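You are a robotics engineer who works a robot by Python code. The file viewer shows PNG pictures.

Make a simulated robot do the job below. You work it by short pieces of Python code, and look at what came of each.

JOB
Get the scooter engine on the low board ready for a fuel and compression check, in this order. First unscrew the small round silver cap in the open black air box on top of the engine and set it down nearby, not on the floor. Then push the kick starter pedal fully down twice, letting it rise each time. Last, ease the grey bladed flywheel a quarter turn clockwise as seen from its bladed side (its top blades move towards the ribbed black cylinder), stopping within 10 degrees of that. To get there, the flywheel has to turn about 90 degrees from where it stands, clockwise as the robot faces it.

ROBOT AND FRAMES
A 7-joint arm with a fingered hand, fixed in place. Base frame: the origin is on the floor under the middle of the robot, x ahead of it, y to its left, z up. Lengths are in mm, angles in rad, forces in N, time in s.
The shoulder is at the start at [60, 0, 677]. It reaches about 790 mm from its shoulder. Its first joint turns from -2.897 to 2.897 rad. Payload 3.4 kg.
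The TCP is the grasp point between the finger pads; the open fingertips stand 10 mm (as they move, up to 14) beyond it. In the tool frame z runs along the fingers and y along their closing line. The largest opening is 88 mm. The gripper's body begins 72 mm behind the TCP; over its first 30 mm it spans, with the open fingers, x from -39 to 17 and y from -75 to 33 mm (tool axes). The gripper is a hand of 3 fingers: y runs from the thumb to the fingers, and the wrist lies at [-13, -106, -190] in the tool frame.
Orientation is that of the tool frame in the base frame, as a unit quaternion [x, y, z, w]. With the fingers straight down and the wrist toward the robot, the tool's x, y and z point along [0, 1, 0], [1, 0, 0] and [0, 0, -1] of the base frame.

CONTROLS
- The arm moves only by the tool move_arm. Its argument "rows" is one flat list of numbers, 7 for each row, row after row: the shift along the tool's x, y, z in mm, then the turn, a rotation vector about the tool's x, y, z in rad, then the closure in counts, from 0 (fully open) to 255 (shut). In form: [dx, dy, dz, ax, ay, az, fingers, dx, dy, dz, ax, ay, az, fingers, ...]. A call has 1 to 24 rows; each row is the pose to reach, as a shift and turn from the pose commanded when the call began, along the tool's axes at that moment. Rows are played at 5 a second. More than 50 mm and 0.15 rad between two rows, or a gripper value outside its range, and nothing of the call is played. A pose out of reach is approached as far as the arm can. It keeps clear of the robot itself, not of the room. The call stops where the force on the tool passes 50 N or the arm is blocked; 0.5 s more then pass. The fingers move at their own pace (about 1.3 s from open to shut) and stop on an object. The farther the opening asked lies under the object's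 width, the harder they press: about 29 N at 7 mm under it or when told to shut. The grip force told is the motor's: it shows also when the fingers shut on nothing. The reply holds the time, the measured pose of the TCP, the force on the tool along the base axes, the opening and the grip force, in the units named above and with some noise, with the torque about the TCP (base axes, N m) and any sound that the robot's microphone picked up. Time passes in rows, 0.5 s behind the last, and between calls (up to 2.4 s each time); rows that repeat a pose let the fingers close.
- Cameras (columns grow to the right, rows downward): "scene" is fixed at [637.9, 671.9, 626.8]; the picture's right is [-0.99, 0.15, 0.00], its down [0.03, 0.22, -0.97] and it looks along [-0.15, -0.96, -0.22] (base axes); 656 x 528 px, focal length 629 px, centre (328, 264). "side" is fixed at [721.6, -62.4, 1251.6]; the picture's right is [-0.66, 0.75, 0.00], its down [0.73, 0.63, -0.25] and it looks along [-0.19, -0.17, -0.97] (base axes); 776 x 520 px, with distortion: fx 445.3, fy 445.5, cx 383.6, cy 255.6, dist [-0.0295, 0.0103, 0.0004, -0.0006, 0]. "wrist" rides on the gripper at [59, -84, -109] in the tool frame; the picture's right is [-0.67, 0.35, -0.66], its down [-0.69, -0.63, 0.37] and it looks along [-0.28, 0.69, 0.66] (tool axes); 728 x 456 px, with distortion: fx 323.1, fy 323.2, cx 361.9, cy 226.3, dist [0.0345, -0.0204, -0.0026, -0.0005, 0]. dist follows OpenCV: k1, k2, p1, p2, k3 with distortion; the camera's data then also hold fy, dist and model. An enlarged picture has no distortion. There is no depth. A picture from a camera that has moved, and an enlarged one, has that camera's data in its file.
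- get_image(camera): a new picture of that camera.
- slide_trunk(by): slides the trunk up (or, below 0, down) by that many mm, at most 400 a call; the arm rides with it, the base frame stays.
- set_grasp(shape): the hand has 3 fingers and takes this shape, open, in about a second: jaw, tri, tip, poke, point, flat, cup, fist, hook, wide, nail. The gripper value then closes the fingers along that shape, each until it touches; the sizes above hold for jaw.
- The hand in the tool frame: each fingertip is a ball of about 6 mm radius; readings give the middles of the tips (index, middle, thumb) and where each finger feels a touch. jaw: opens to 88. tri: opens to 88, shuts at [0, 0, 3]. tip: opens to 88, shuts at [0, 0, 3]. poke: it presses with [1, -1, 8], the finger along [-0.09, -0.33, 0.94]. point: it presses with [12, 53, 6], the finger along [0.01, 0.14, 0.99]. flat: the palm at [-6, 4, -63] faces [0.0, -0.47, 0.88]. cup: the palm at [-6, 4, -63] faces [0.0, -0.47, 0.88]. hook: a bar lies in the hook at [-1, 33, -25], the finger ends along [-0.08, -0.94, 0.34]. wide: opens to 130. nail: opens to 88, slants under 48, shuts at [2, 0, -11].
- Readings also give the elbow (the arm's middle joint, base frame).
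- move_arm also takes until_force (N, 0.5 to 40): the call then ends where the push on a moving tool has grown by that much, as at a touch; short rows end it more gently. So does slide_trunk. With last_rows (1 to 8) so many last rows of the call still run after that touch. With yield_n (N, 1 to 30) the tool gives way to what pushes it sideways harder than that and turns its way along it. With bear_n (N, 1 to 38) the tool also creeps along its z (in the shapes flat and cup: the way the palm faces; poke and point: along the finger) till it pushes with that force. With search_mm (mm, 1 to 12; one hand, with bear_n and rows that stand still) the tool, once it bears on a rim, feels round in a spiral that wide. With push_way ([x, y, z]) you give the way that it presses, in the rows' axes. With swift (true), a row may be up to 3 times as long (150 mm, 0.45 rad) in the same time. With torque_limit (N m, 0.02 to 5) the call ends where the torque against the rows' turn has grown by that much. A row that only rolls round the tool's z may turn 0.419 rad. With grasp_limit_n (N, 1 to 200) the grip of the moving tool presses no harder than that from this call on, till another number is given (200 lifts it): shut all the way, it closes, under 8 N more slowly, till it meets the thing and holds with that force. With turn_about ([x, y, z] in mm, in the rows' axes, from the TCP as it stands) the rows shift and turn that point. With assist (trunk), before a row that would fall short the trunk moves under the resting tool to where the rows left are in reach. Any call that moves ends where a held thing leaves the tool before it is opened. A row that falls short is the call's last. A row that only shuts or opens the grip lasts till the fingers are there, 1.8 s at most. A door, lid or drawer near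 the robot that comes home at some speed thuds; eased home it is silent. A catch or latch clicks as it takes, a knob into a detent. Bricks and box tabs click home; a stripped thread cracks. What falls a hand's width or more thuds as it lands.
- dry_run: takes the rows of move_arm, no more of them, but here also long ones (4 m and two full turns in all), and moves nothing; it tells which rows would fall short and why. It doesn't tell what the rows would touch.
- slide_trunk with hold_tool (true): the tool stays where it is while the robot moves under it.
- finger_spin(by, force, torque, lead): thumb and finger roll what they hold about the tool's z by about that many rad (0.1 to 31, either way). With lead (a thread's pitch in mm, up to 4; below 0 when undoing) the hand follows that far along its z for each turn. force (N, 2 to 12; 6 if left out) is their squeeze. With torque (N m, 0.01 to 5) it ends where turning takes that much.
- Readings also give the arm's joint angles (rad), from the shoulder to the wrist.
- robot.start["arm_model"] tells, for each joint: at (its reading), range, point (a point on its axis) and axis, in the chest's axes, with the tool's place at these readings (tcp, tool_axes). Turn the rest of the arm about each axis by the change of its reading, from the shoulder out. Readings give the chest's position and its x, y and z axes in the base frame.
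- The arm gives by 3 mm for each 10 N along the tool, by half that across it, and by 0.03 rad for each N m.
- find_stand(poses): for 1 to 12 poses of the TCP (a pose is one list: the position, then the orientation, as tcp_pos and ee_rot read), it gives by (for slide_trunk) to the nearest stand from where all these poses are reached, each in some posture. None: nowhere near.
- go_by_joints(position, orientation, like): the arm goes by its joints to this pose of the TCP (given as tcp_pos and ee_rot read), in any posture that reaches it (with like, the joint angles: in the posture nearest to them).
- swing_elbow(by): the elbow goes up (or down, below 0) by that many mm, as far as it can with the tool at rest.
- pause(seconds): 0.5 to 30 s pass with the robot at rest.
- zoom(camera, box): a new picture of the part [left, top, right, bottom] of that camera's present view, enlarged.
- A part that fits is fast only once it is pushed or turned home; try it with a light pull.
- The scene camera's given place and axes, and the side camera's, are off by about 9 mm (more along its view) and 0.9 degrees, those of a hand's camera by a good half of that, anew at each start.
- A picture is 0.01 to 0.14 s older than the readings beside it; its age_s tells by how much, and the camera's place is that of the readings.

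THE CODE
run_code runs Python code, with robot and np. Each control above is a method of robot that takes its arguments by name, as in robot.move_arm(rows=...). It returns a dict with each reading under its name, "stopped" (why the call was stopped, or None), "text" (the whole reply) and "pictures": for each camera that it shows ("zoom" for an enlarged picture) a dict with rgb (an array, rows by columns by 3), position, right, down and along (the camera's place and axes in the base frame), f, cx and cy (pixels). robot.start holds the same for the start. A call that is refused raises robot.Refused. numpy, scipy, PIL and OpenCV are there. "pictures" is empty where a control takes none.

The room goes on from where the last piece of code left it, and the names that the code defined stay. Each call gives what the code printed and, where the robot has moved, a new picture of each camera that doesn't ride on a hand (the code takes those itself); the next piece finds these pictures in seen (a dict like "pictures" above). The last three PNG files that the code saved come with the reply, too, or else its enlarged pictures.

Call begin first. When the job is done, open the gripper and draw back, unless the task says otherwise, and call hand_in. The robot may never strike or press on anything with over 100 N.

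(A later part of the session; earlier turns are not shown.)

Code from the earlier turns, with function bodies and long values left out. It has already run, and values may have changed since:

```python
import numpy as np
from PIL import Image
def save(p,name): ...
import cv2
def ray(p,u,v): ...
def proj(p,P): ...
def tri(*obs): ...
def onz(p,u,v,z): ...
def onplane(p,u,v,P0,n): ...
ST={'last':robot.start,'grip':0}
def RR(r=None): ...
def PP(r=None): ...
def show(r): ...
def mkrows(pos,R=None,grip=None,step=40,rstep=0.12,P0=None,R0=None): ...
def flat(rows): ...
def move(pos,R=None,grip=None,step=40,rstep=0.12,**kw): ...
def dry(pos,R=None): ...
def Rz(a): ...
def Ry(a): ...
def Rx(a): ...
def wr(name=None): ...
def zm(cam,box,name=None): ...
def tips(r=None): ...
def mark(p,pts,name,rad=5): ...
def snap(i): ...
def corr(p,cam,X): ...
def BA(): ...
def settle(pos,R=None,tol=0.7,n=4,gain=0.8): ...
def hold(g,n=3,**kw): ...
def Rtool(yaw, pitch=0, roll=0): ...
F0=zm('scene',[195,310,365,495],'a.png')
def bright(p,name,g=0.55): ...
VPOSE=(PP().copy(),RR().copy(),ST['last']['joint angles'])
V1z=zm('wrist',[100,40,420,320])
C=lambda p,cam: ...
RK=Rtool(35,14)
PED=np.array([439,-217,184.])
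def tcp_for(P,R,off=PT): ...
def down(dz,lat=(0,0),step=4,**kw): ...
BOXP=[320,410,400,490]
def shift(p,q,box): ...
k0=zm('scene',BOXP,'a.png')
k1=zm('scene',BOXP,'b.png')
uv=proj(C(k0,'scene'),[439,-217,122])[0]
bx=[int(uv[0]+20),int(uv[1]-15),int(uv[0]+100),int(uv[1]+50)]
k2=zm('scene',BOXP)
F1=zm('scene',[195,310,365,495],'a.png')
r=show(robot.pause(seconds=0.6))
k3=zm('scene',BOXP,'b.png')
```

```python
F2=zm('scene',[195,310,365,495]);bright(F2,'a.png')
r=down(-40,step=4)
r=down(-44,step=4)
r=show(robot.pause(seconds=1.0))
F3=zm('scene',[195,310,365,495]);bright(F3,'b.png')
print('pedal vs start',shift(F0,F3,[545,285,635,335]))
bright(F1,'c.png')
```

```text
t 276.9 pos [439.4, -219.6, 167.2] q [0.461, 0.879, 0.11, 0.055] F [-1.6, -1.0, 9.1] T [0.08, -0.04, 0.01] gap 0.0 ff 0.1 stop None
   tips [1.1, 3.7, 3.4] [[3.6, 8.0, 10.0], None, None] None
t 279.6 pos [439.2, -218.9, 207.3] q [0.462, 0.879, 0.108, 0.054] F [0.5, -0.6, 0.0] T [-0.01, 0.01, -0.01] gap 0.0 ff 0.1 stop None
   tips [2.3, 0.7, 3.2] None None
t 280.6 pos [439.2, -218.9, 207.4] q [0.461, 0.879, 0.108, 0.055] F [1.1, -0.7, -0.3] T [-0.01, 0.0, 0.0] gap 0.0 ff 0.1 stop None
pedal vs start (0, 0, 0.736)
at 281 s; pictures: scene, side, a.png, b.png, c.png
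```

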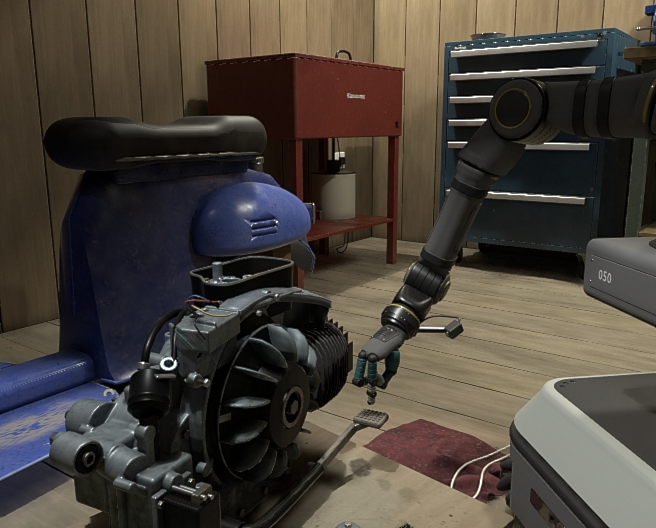

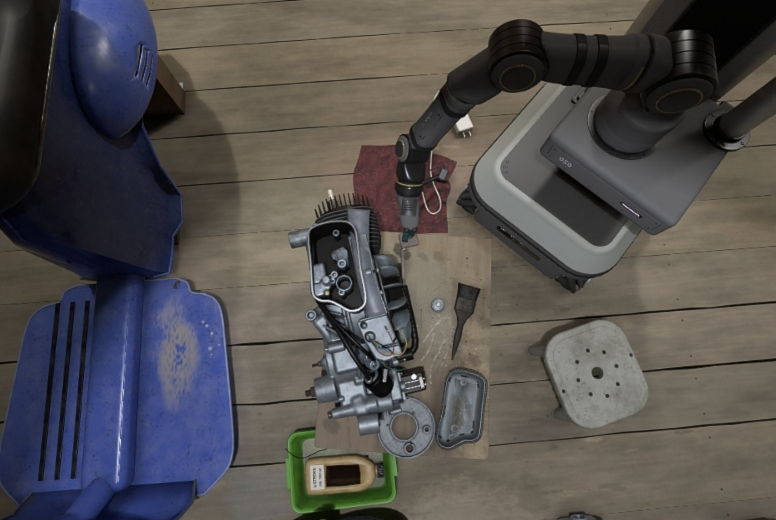

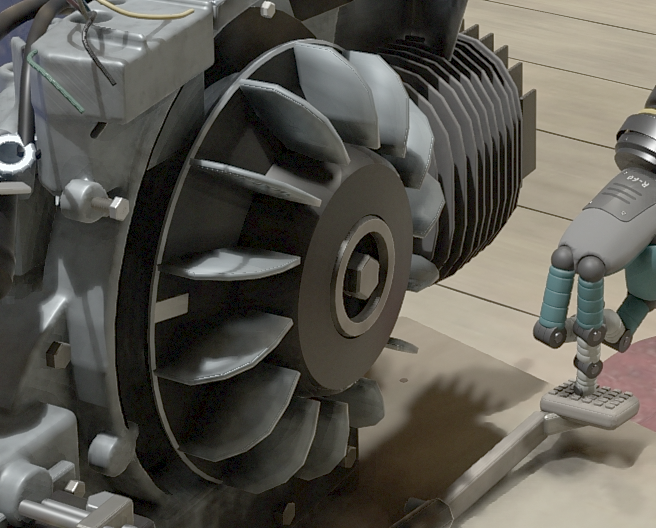

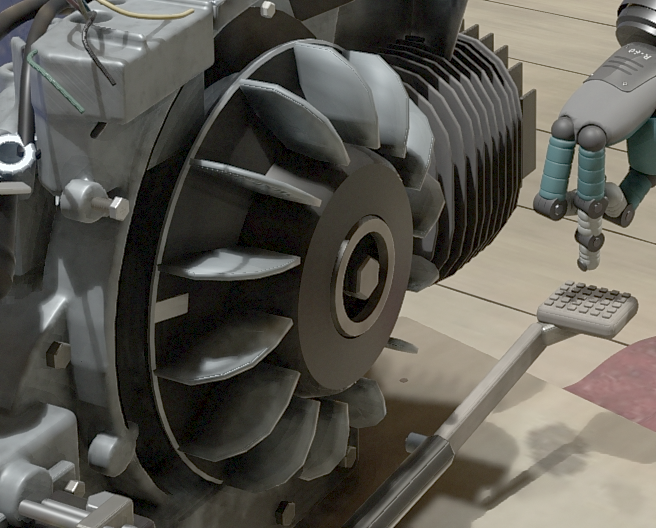

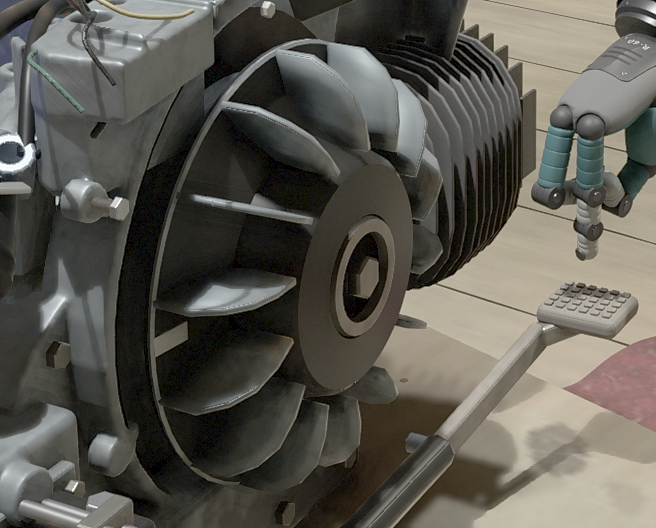

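```python
r=move(PP()+[-8,6,100],RK,step=25)
r=move([445,-140,320],Rtool(-5,15),step=30)
r=move(VPOSE[0],VPOSE[1],step=30);r=show(robot.pause(seconds=0.8))
V2z=zm('wrist',[100,40,420,320]);bright(V2z,'a.png')
F4=zm('scene',[195,310,365,495])
HUB=np.array([566.2,-127,248.9]);U=np.array([.565,.825,0]);U/=np.linalg.norm(U);N=np.array([-U[1],U[0],0]);ZZ=np.array([0,0,1.])
def wp(r_,phi,d): 
    a=np.radians(phi);return HUB+r_*(-U*np.cos(a)+ZZ*np.sin(a))+N*d
def unwrap(p,d,name=None,S=2.5,Rm=125):
    g=np.arange(-Rm,Rm,1/S);X,Y=np.meshgrid(g,-g)
    P=HUB+N*d+X[...,None]*(-U)+Y[...,None]*ZZ
    uv=proj(p,P.reshape(-1,3)).reshape(*X.shape,2).astype(np.float32)
    im=cv2.remap((255*(p['rgb']/255.)**.55).astype(np.uint8),uv[...,0],uv[...,1],cv2.INTER_LINEAR)
    c=int(Rm*S);cv2.circle(im,(c,c),int(104.5*S),(255,0,0),1)
    for a in range(0,360,10):
        k=np.array([np.cos(np.radians(a)),-np.sin(np.radians(a))])
        cv2.line(im,tuple((c+k*106*S).astype(int)),tuple((c+k*(118 if a%90==0 else 111)*S).astype(int)),(255,255,0),1)
    if name: Image.fromarray(im).save(name)
    return im
Image.fromarray(np.hstack([unwrap(C(V1z,'wrist'),-48),unwrap(C(V2z,'wrist'),-48)])).save('b.png')
Image.fromarray(np.hstack([unwrap(C(F0,'scene'),-48),unwrap(C(F4,'scene'),-48)])).save('c.png')
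```

```text
t 282.1 pos [431.4, -214.2, 307.3] q [0.457, 0.881, 0.108, 0.054] F [-0.6, 1.4, -0.4] T [0.0, 0.03, 0.05] gap 0.0 ff 0.1 stop None
t 284.0 pos [444.9, -137.8, 319.1] q [0.73, 0.671, 0.088, 0.098] F [0.4, -0.1, 0.1] T [0.01, -0.02, 0.01] gap 0.0 ff 0.0 stop None
t 286.0 pos [457.7, -88.8, 300.3] q [0.894, 0.369, 0.097, 0.237] F [0.2, -0.8, -0.4] T [-0.01, 0.01, 0.02] gap 0.0 ff 0.2 stop None
t 286.8 pos [457.2, -88.7, 300.0] q [0.894, 0.369, 0.097, 0.237] F [0.5, 0.0, -0.2] T [0.0, -0.04, 0.0] gap 0.0 ff 0.1 stop None
at 287 s; pictures: scene, side, a.png, b.png, c.png
```

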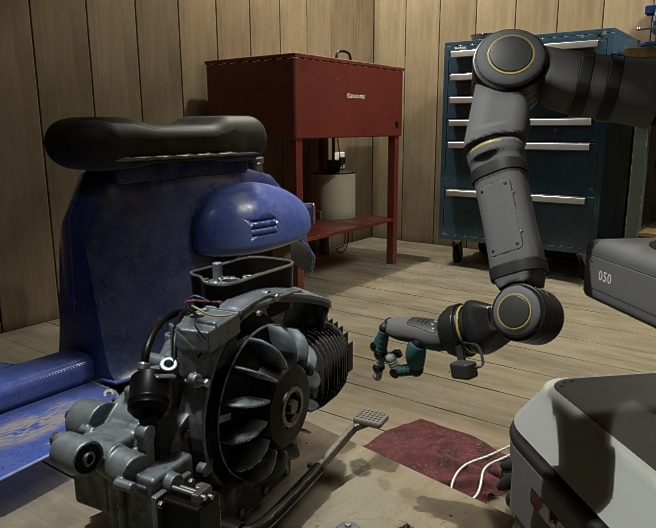

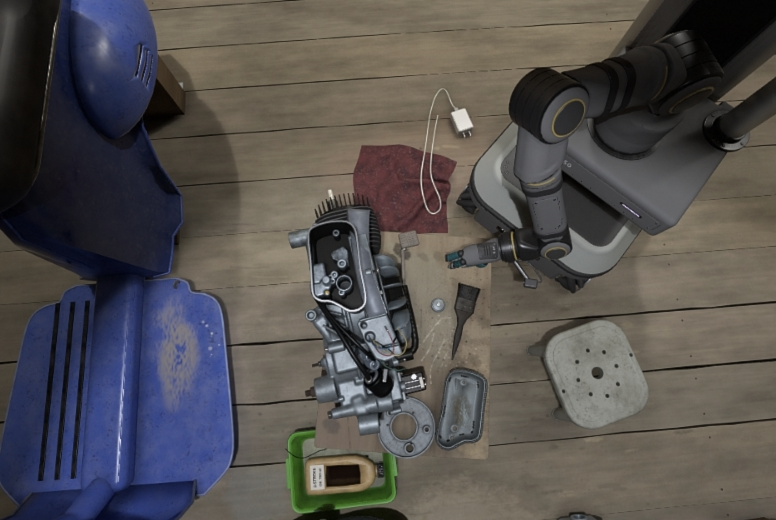

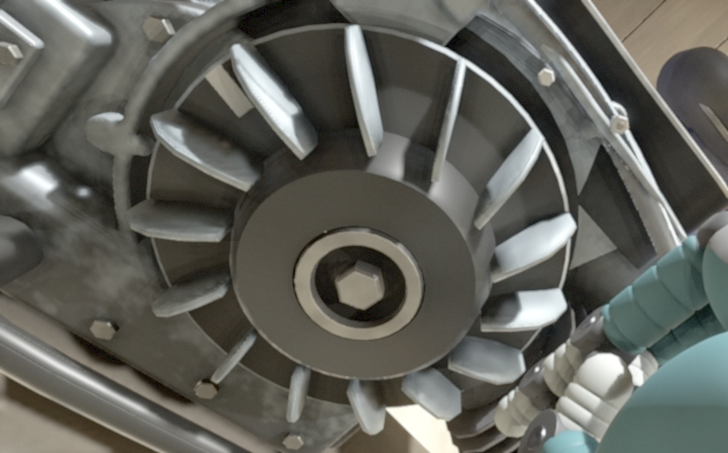

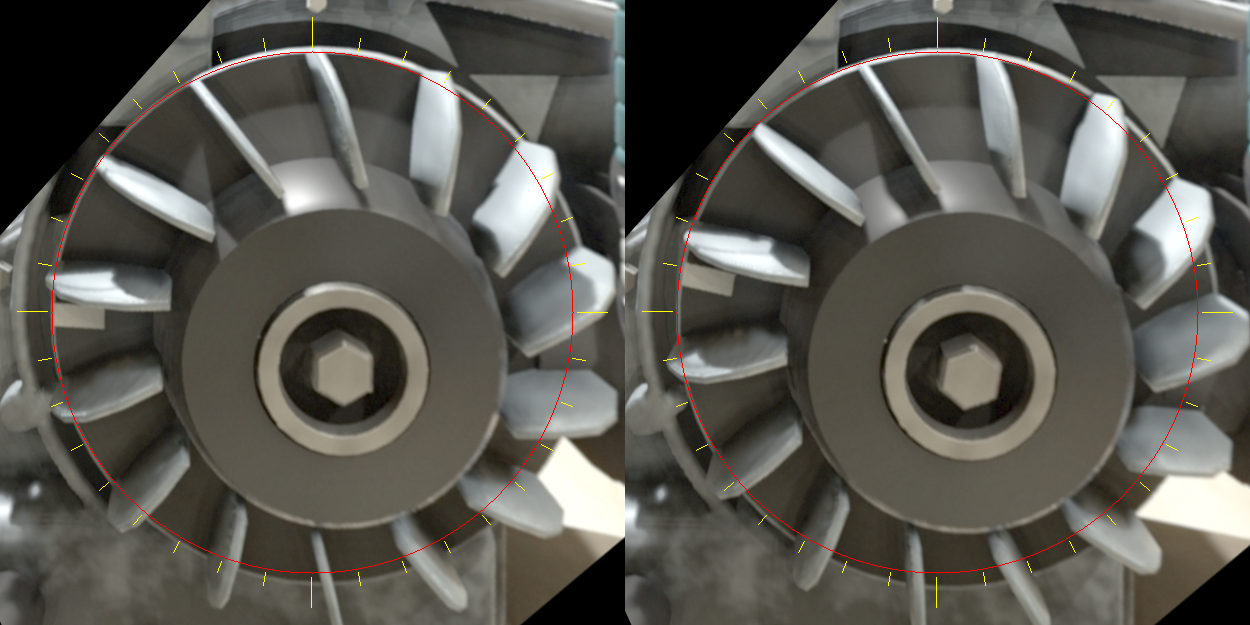

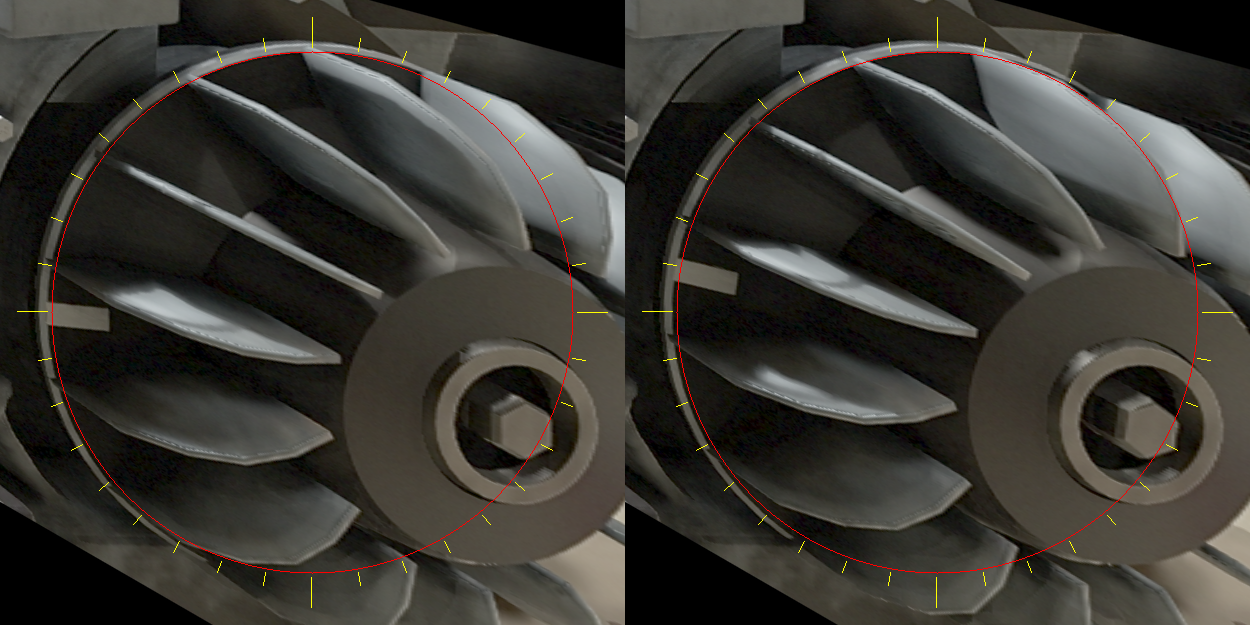

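```python
def cyl(P):
    q=np.array(P)-HUB;x=-q@U;return np.array([np.hypot(x,q[2]),np.degrees(np.arctan2(q[2],x))%360,q@N])
f0=C(F0,'scene')
for uv,uo in [((277,53),0),((316,60),-2),((345,85),-4),((361,120),-6),((367,150),-8)]:
    print(cyl(onplane(f0,*uv,HUB+U*uo,U)))
YAWF=np.degrees(np.arctan2(-N[1],-N[0]));print(YAWF)
r=show(robot.set_grasp(shape='point'));print(r['fingertips'])
PTP=np.array(r['fingertips'][0]);
RF=Rtool(YAWF,42)
print('finger dir',RF@np.array([.01,.14,.99]),'wrist',tcp_for(wp(85,95,-27),RF,PTP)+RF@np.array([-13,-106,-190]))
for phi in (144,95,50):
    print(phi,dry(tcp_for(wp(85,phi,-27),RF,PTP),RF))
```

```text
[104.621  90.    -48.59 ]
[103.557  88.893 -28.227]
[ 92.777  87.529 -13.772]
[75.975 85.47  -6.499]
[60.807 82.44  -4.586]
-34.405234287662864
t 288.4 pos [457.2, -88.6, 299.7] q [0.894, 0.369, 0.097, 0.237] F [0.2, 0.7, 0.0] T [0.02, 0.01, 0.0] gap 0.0 ff 0.1 stop None
[[10.5, 54.3, -1.4], [-8.4, -5.8, -44.4], [16.3, 28.8, -22.7]]
finger dir [ 0.638 -0.425 -0.642] wrist [376.977 -16.914 366.472]
144 every row is in reach
fingertips at the last pose, as now bent (base frame): [[628.0, -86.0, 300.0], [556.0, -60.0, 292.0], [603.0, -63.0, 299.0]]
95 every row is in reach
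fingertips at the last pose, as now bent (base frame): [[593.0, -137.0, 335.0], [522.0, -111.0, 327.0], [568.0, -114.0, 333.0]]
50 every row is in reach
fingertips at the last pose, as now bent (base frame): [[559.0, -188.0, 315.0], [487.0, -162.0, 307.0], [533.0, -165.0, 314.0]]
at 288 s; pictures: scene, side
```

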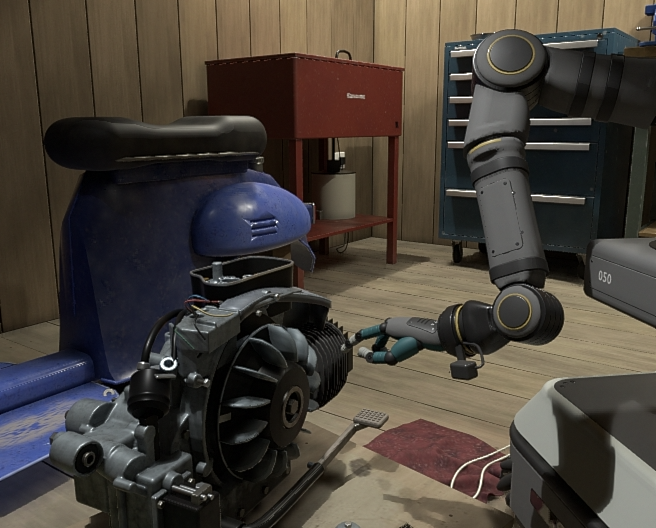

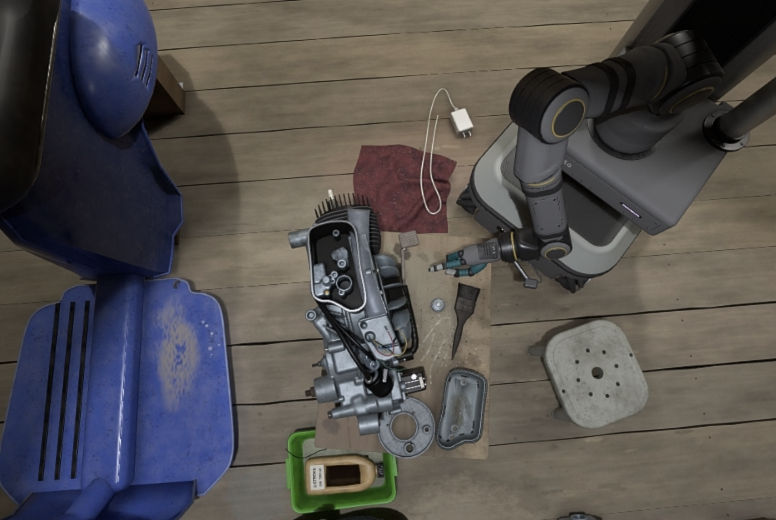

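```python
r=hold(255,6);print(r['fingertips'])
PTP=np.array(r['fingertips'][0])
r=move(tcp_for(wp(85,144,70),RF,PTP),RF,step=20)
r=move(tcp_for(wp(85,144,12),RF,PTP),RF,step=10,until_force=4)
r=show(robot.pause(seconds=0.5));print(r['fingertips'],[cyl(t) for t in tips()])
a=zm('scene',[200,300,380,445]);bright(a,'a.png')
w=zm('wrist',[200,60,560,340]);bright(w,'w.png')
```

```text
t 294.5 pos [457.2, -88.6, 299.8] q [0.894, 0.369, 0.097, 0.237] F [0.6, -0.7, -0.6] T [0.03, 0.03, 0.03] gap 80.7 ff 0.1 stop None
[[11.8, 53.1, 0.7], [-7.7, -6.2, -47.1], [14.9, 25.9, -22.8]]
t 296.2 pos [507.4, -19.5, 265.9] q [0.826, 0.435, 0.167, 0.318] F [0.0, 1.3, -0.7] T [0.01, 0.01, 0.01] gap 80.7 ff 0.1 stop None
t 299.0 pos [556.1, -49.4, 262.9] q [0.825, 0.436, 0.169, 0.318] F [-0.4, 0.3, 0.1] T [0.0, 0.03, 0.02] gap 80.7 ff 0.1 stop None
t 299.5 pos [556.4, -49.3, 263.1] q [0.825, 0.436, 0.169, 0.317] F [0.2, 0.0, 0.2] T [0.02, -0.01, 0.01] gap 80.7 ff 0.0 stop None
[[11.8, 53.1, 0.7], [-7.7, -6.2, -47.1], [14.9, 25.9, -22.8]] [array([ 85.958, 144.989,  12.163]), array([ 67.757, 138.424,  88.15 ]), array([ 87.985, 146.534,  48.109])]
at 300 s; pictures: scene, side, a.png, w.png
```

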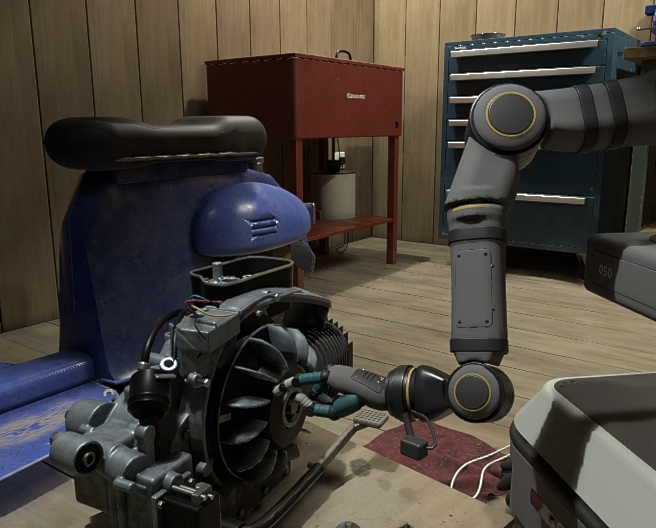

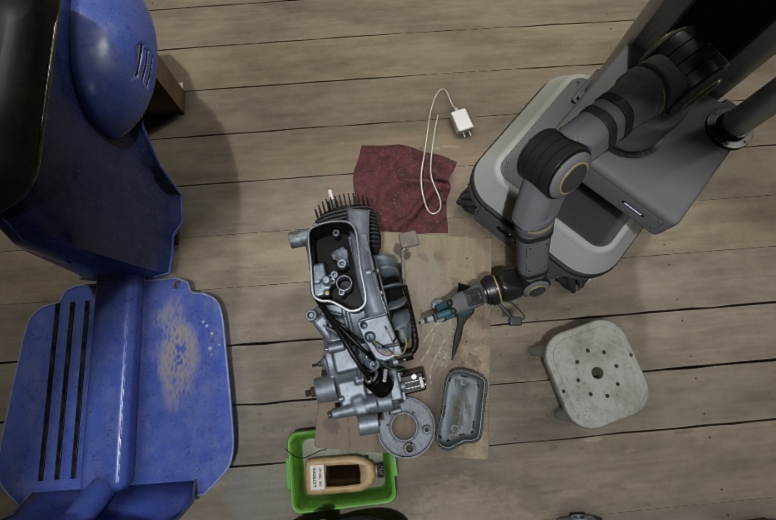

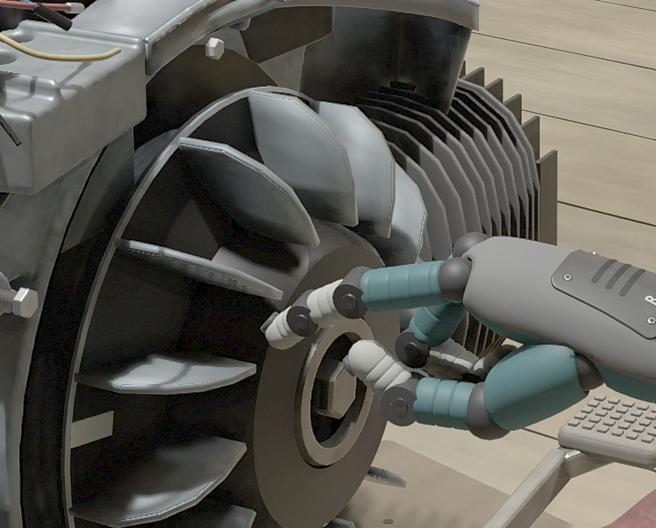

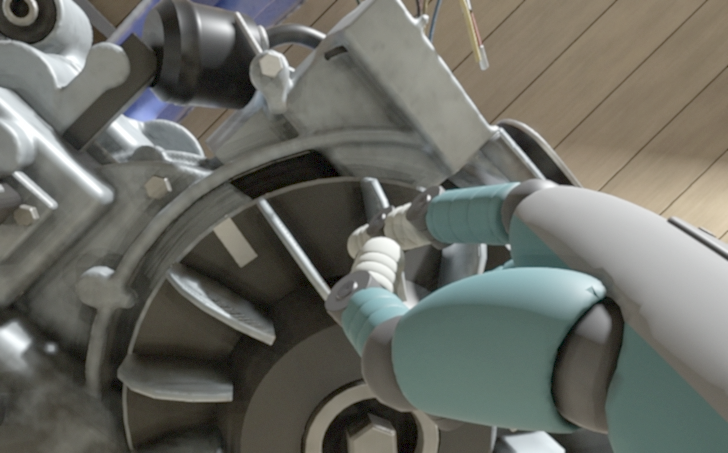

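```python
def st(r=None):
    r=r or ST['last'];F=np.array(r['contact_force']);t=cyl(tips(r)[0]);a=np.radians(t[1])
    tang=(-U*np.sin(a)-ZZ*np.cos(a))  # clockwise
    rad=(-U*np.cos(a)+ZZ*np.sin(a))
    print('   tip',t,'F tang/rad/ax',np.array([F@tang,F@rad,F@N]),r['fingertips'][0],r.get('touch'))
r=move(tcp_for(wp(85,147,-24),RF,PTP),RF,step=3,until_force=4);st()
ARC={'phi':147,'r':85,'d':-24}
def arc(phi1,dphi=1.5,r1=None,d1=None,**kw):
    p0=ARC['phi'];r1=r1 or ARC['r'];d1=ARC['d'] if d1 is None else d1
    n=int(min(24,max(1,np.ceil(abs(phi1-p0)/dphi),np.ceil(abs(d1-ARC['d'])/3))))
    P0=wp(ARC['r'],p0,ARC['d']);R=RR();rows=[]
    for i in range(1,n+1):
        s=i/n;P=wp(ARC['r']+(r1-ARC['r'])*s,p0+(phi1-p0)*s,ARC['d']+(d1-ARC['d'])*s)
        rows.append(list(R.T@(P-P0))+[0,0,0,ST['grip']])
    r=show(robot.move_arm(rows=flat(rows),**kw));st()
    if r['stopped']:
        t=cyl(PP()+RR()@PTP);ARC.update(phi=t[1],r=t[0],d=t[2])
    else: ARC.update(phi=phi1,r=r1,d=d1)
    return r
a=zm('scene',[195,310,365,495]);bright(a,'a.png')
if not r['stopped']:
    r=arc(135,until_force=8)
    if not r['stopped']: r=arc(122,until_force=8)
F5=zm('scene',[195,310,365,495]);bright(F5,'b.png');unwrap(C(F5,'scene'),-48,'c.png')
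```

```text
t 302.6 pos [586.2, -70.1, 259.3] q [0.825, 0.436, 0.17, 0.318] F [0.4, -0.3, 0.4] T [-0.01, 0.0, 0.0] gap 80.7 ff 0.0 stop None
   tip [ 83.611 146.928 -24.084] F tang/rad/ax [ 0.347  0.2   -0.5  ] [11.8, 53.1, 0.7] None
t 304.7 pos [578.7, -78.1, 273.0] q [0.824, 0.437, 0.17, 0.318] F [0.4, 1.4, -1.0] T [-0.01, 0.02, 0.02] gap 80.7 ff 0.0 stop None
   tip [ 84.989 135.441 -21.959] F tang/rad/ax [-1.682  0.282  0.461] [13.0, 53.0, 0.2] [[7.0, 53.9, -15.2], None, None]
t 307.0 pos [571.8, -90.5, 285.9] q [0.824, 0.437, 0.17, 0.317] F [-0.6, 0.8, 0.4] T [-0.04, -0.01, 0.06] gap 80.7 ff 0.0 stop None
   tip [ 84.424 121.736 -22.598] F tang/rad/ax [-0.063  0.509  0.947] [11.0, 52.0, 0.2] [[5.9, 52.1, -12.6], None, None]
at 307 s; pictures: scene, side, a.png, b.png, c.png
```

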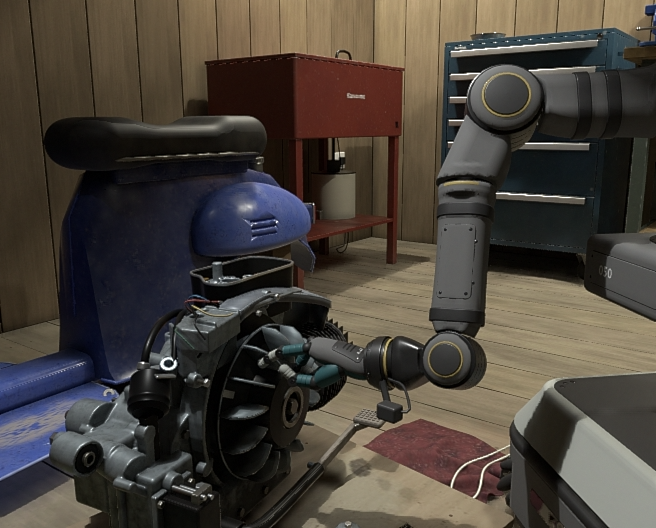

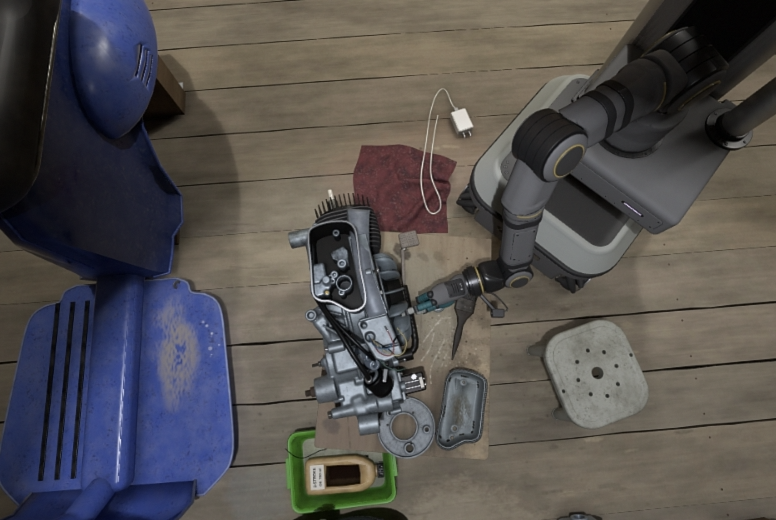

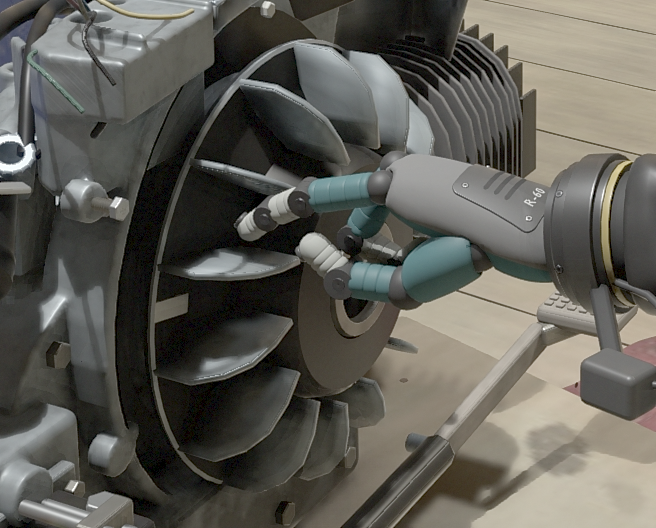

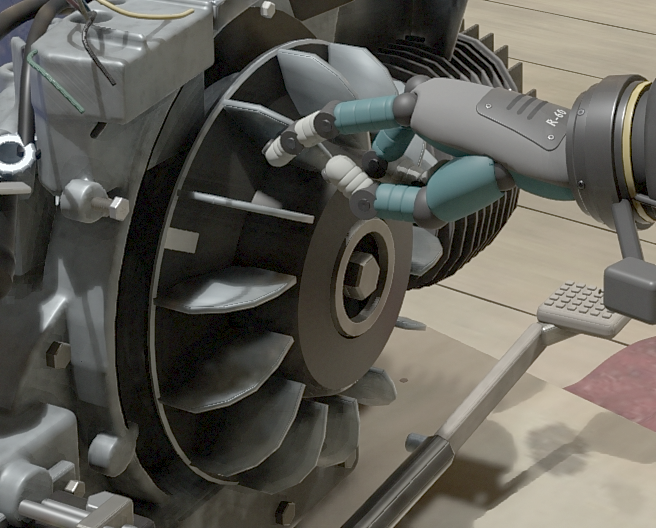

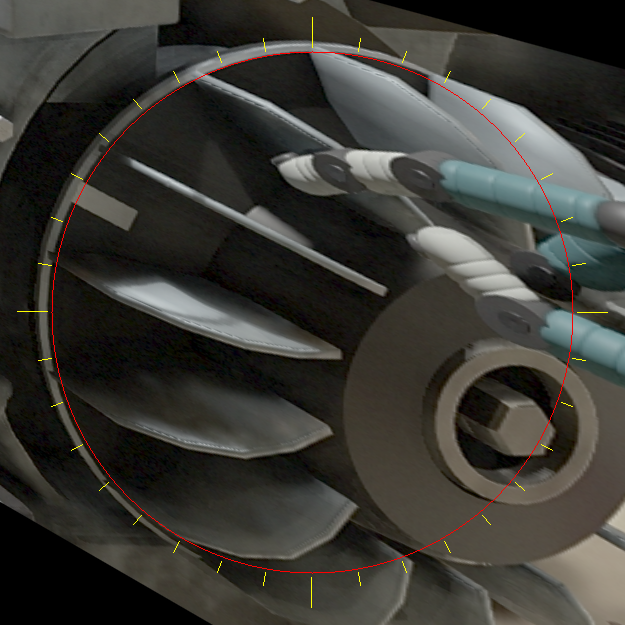

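```python
r=arc(100,until_force=8)
F6=zm('scene',[195,310,365,495]);u6=unwrap(C(F6,'scene'),-48)
if not r['stopped']: r=arc(75,until_force=8)
F7=zm('scene',[195,310,365,495]);u7=unwrap(C(F7,'scene'),-48)
Image.fromarray(np.hstack([u6,u7])).save('a.png')
w7=zm('wrist',[130,60,560,400]);bright(w7,'w.png');unwrap(C(w7,'wrist'),-48,'b.png')
```

```text
t 310.6 pos [555.4, -115.9, 296.5] q [0.824, 0.437, 0.17, 0.318] F [-0.1, 1.2, 0.0] T [-0.07, -0.02, 0.06] gap 80.7 ff 0.0 stop None
   tip [ 83.825 100.515 -22.72 ] F tang/rad/ax [-0.918  0.17   0.761] [12.1, 51.5, -0.2] [[7.0, 52.1, -10.1], None, None]
t 314.5 pos [533.7, -146.6, 295.8] q [0.824, 0.437, 0.17, 0.318] F [0.1, 1.6, 0.0] T [-0.03, 0.02, 0.03] gap 0.3 ff 0.2 stop None
   tip [ 85.581  74.486 -22.839] F tang/rad/ax [-1.326 -0.368  0.822] [11.5, 52.5, -0.3] [[7.0, 52.9, -1.1], None, None]
at 314 s; pictures: scene, side, a.png, w.png, b.png
```

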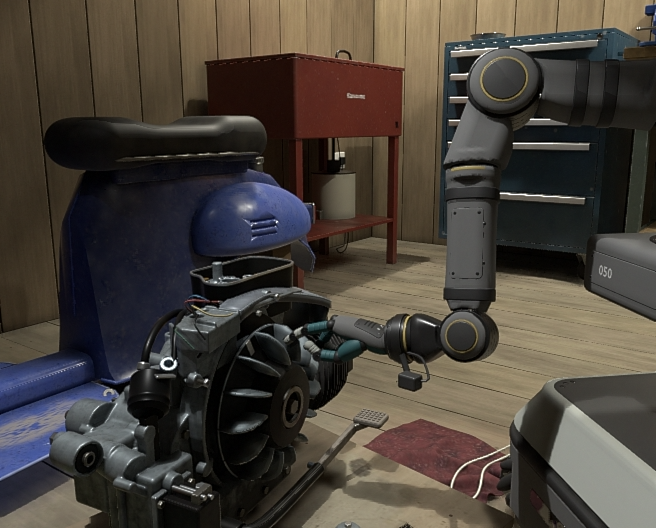

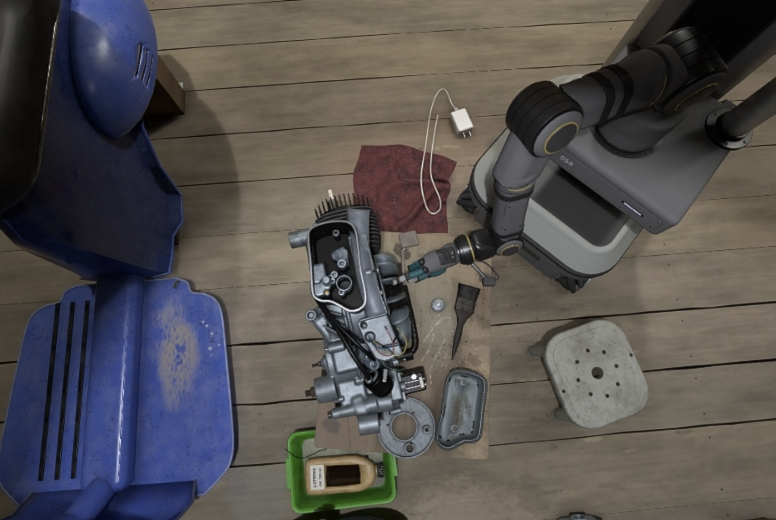

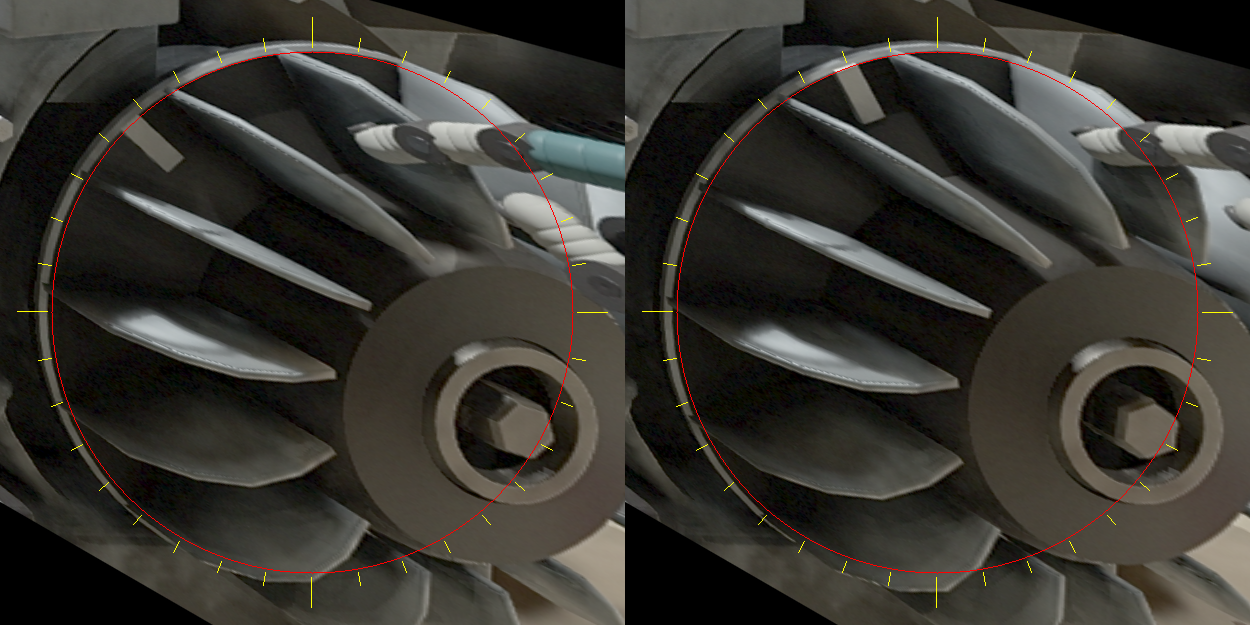

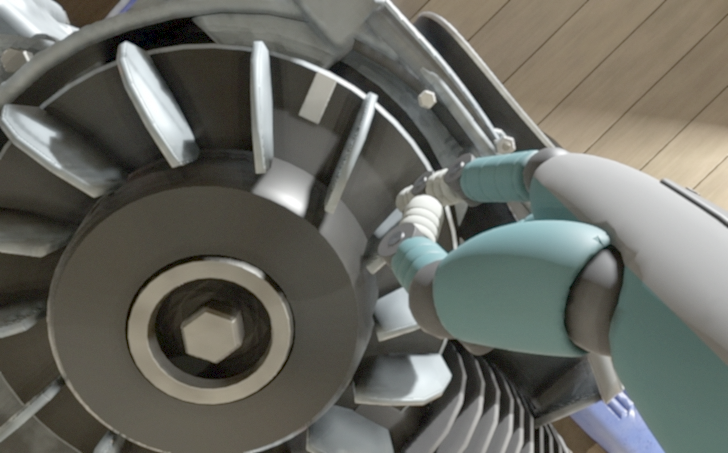

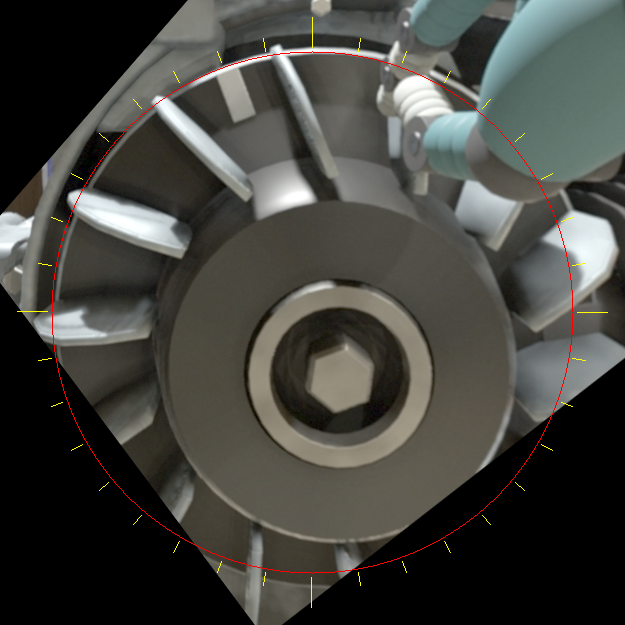

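```python
r=arc(56,dphi=1.2,until_force=8)
F8=zm('scene',[195,310,365,495]);u8=unwrap(C(F8,'scene'),-48)
Image.fromarray(np.hstack([unwrap(C(F0,'scene'),-48),u8])).save('a.png')
w8=zm('wrist',[130,60,560,400]);unwrap(C(w8,'wrist'),-48,'b.png')
```

```text
t 318.2 pos [519.4, -166.3, 285.9] q [0.824, 0.437, 0.17, 0.318] F [0.7, 1.5, 0.1] T [-0.02, 0.01, 0.08] gap 0.3 ff 0.2 stop None
   tip [ 86.35   57.243 -22.525] F tang/rad/ax [-1.428 -0.8    0.27 ] [12.0, 52.8, -0.1] [[8.2, 52.1, 1.2], None, None]
at 318 s; pictures: scene, side, a.png, b.png
```

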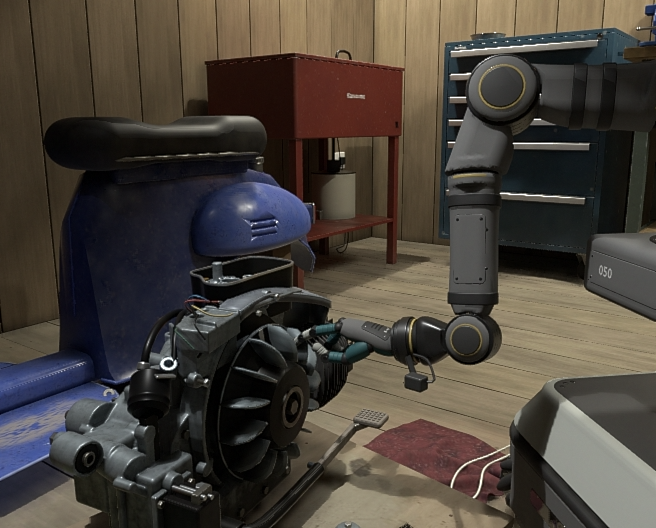

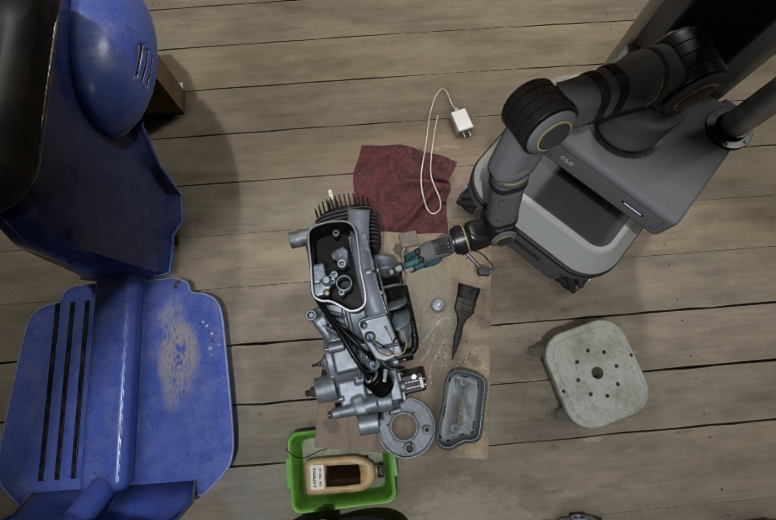

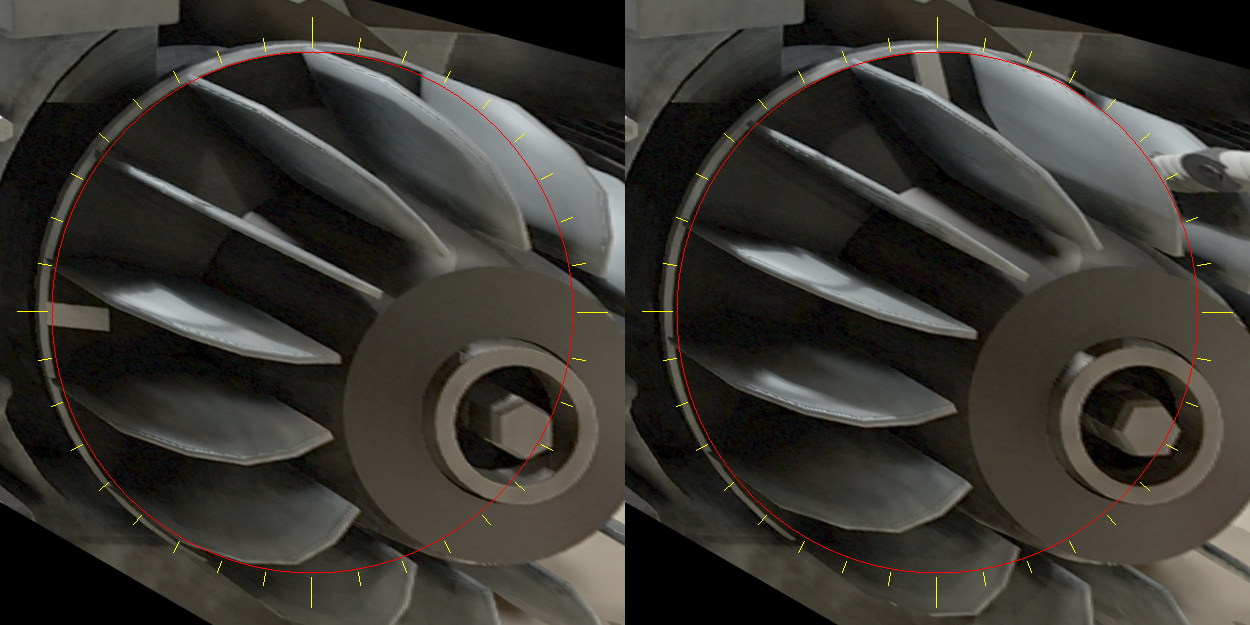

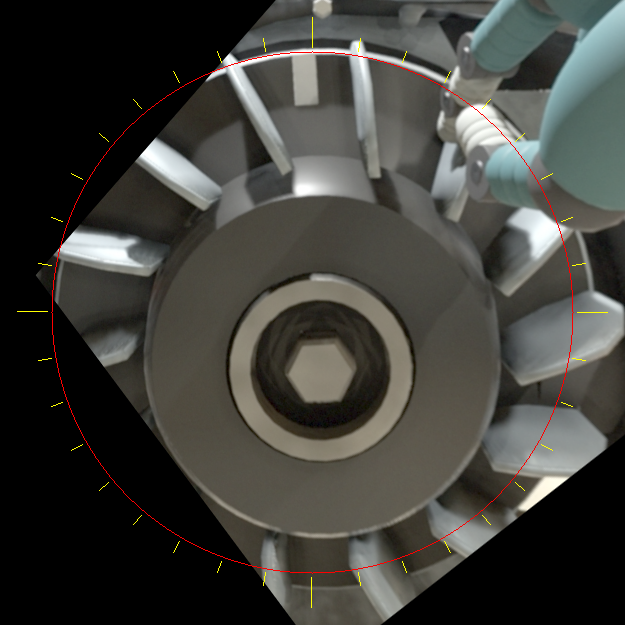

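```python
r=arc(46.8,dphi=0.8,until_force=8)
F9=zm('scene',[195,310,365,495]);u9=unwrap(C(F9,'scene'),-48)
Image.fromarray(np.hstack([unwrap(C(F7,'scene'),-48),u9])).save('a.png')
w9=zm('wrist',[130,60,560,400]);unwrap(C(w9,'wrist'),-48,'b.png')
```

```text
t 320.9 pos [513.5, -175.2, 277.8] q [0.824, 0.437, 0.17, 0.318] F [0.7, 1.4, 1.3] T [-0.06, -0.02, 0.07] gap 80.6 ff 0.1 stop None
   tip [ 86.344  47.887 -22.03 ] F tang/rad/ax [-2.022 -0.075  0.214] [11.5, 52.0, -0.2] [[9.0, 51.4, 1.2], None, None]
at 321 s; pictures: scene, side, a.png, b.png
```

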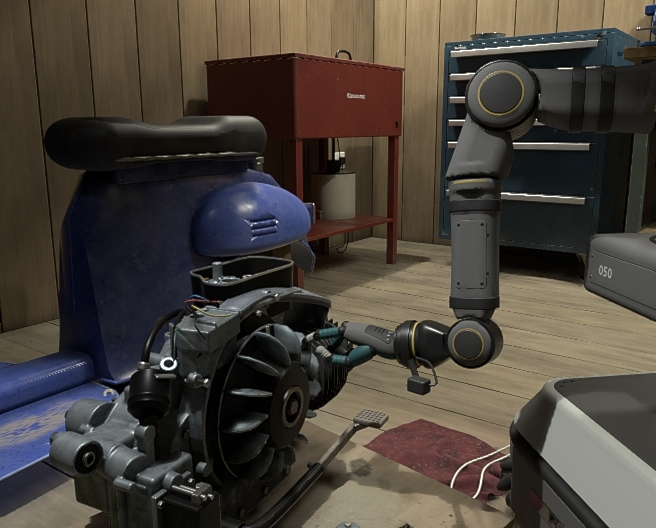

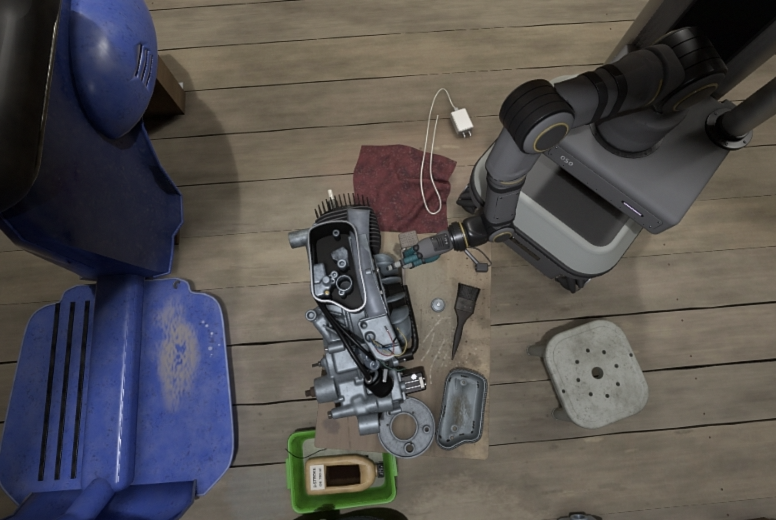

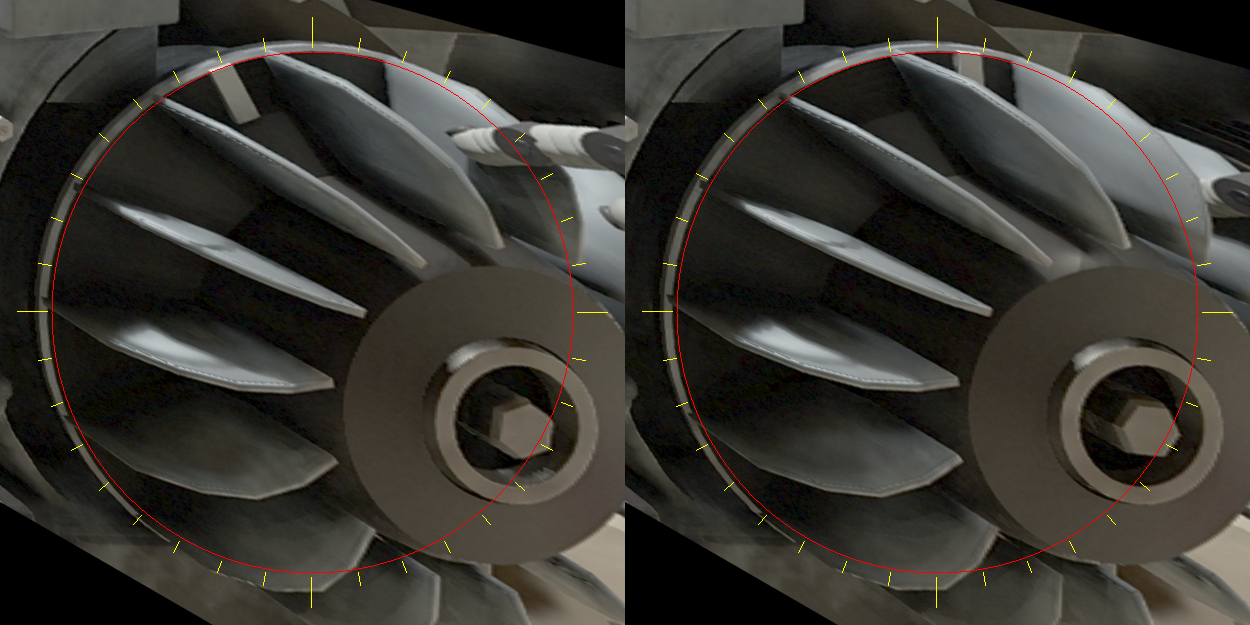

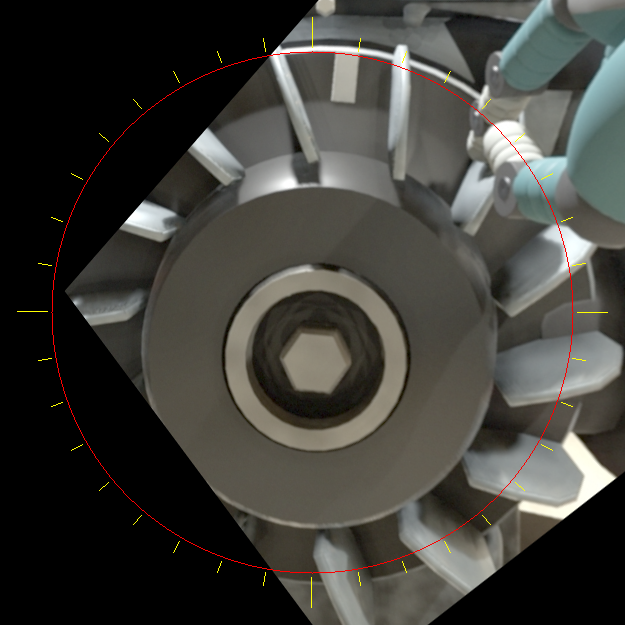

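```python
r=arc(48.3,dphi=0.8)
r=arc(48.0,r1=89,d1=15)
r=move(PP()+N*35+[0,0,20],None,step=12)
r=move(VPOSE[0]+N*15,VPOSE[1],step=15)
r=show(robot.set_grasp(shape='poke'));ST['grip']=0
r=move(VPOSE[0],VPOSE[1],step=15);r=show(robot.pause(seconds=3))
V3z=zm('wrist',[100,40,420,320]);bright(V3z,'a.png')
F10=zm('scene',[195,310,365,495])
print('unchanged since release:',shift(F9,F10,[150,230,300,420]))
Image.fromarray(np.hstack([unwrap(C(V1z,'wrist'),-48),unwrap(C(V3z,'wrist'),-48)])).save('b.png')
```

```text
t 321.5 pos [513.3, -174.7, 276.7] q [0.824, 0.436, 0.17, 0.318] F [1.5, 0.7, 0.5] T [-0.02, 0.02, 0.03] gap 80.6 ff 0.0 stop None
   tip [ 85.402  47.508 -21.59 ] F tang/rad/ax [-1.389 -0.594 -0.842] [11.5, 52.0, -0.2] [[7.4, 50.5, 2.3], None, None]
t 324.5 pos [480.5, -157.2, 279.8] q [0.824, 0.436, 0.171, 0.318] F [0.4, 0.3, 0.1] T [-0.02, -0.02, -0.01] gap 80.6 ff 0.0 stop None
   tip [90.563 46.955 15.183] F tang/rad/ax [-0.414 -0.25  -0.161] [11.5, 52.2, -0.1] None
t 325.7 pos [451.6, -134.8, 300.1] q [0.824, 0.436, 0.171, 0.318] F [-0.7, -0.1, -0.5] T [-0.01, 0.0, 0.0] gap 80.6 ff 0.1 stop None
t 327.2 pos [445.2, -80.3, 298.7] q [0.893, 0.371, 0.095, 0.237] F [-0.3, -0.1, -0.5] T [0.0, -0.04, 0.04] gap 80.6 ff 0.2 stop None
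t 328.8 pos [445.1, -80.4, 298.6] q [0.893, 0.371, 0.095, 0.237] F [-0.2, 0.0, 0.4] T [-0.01, -0.02, -0.01] gap 0.0 ff 0.1 stop None
t 329.7 pos [457.8, -88.5, 299.3] q [0.893, 0.37, 0.098, 0.239] F [-0.3, 0.5, -0.6] T [0.01, -0.02, 0.01] gap 0.0 ff 0.2 stop None
t 332.7 pos [458.3, -88.4, 298.9] q [0.893, 0.37, 0.098, 0.239] F [0.0, -1.1, 0.5] T [0.04, -0.01, 0.01] gap 0.0 ff 0.0 stop None
unchanged since release: (0, -2, 0.987)
at 333 s; pictures: scene, side, a.png, b.png
```

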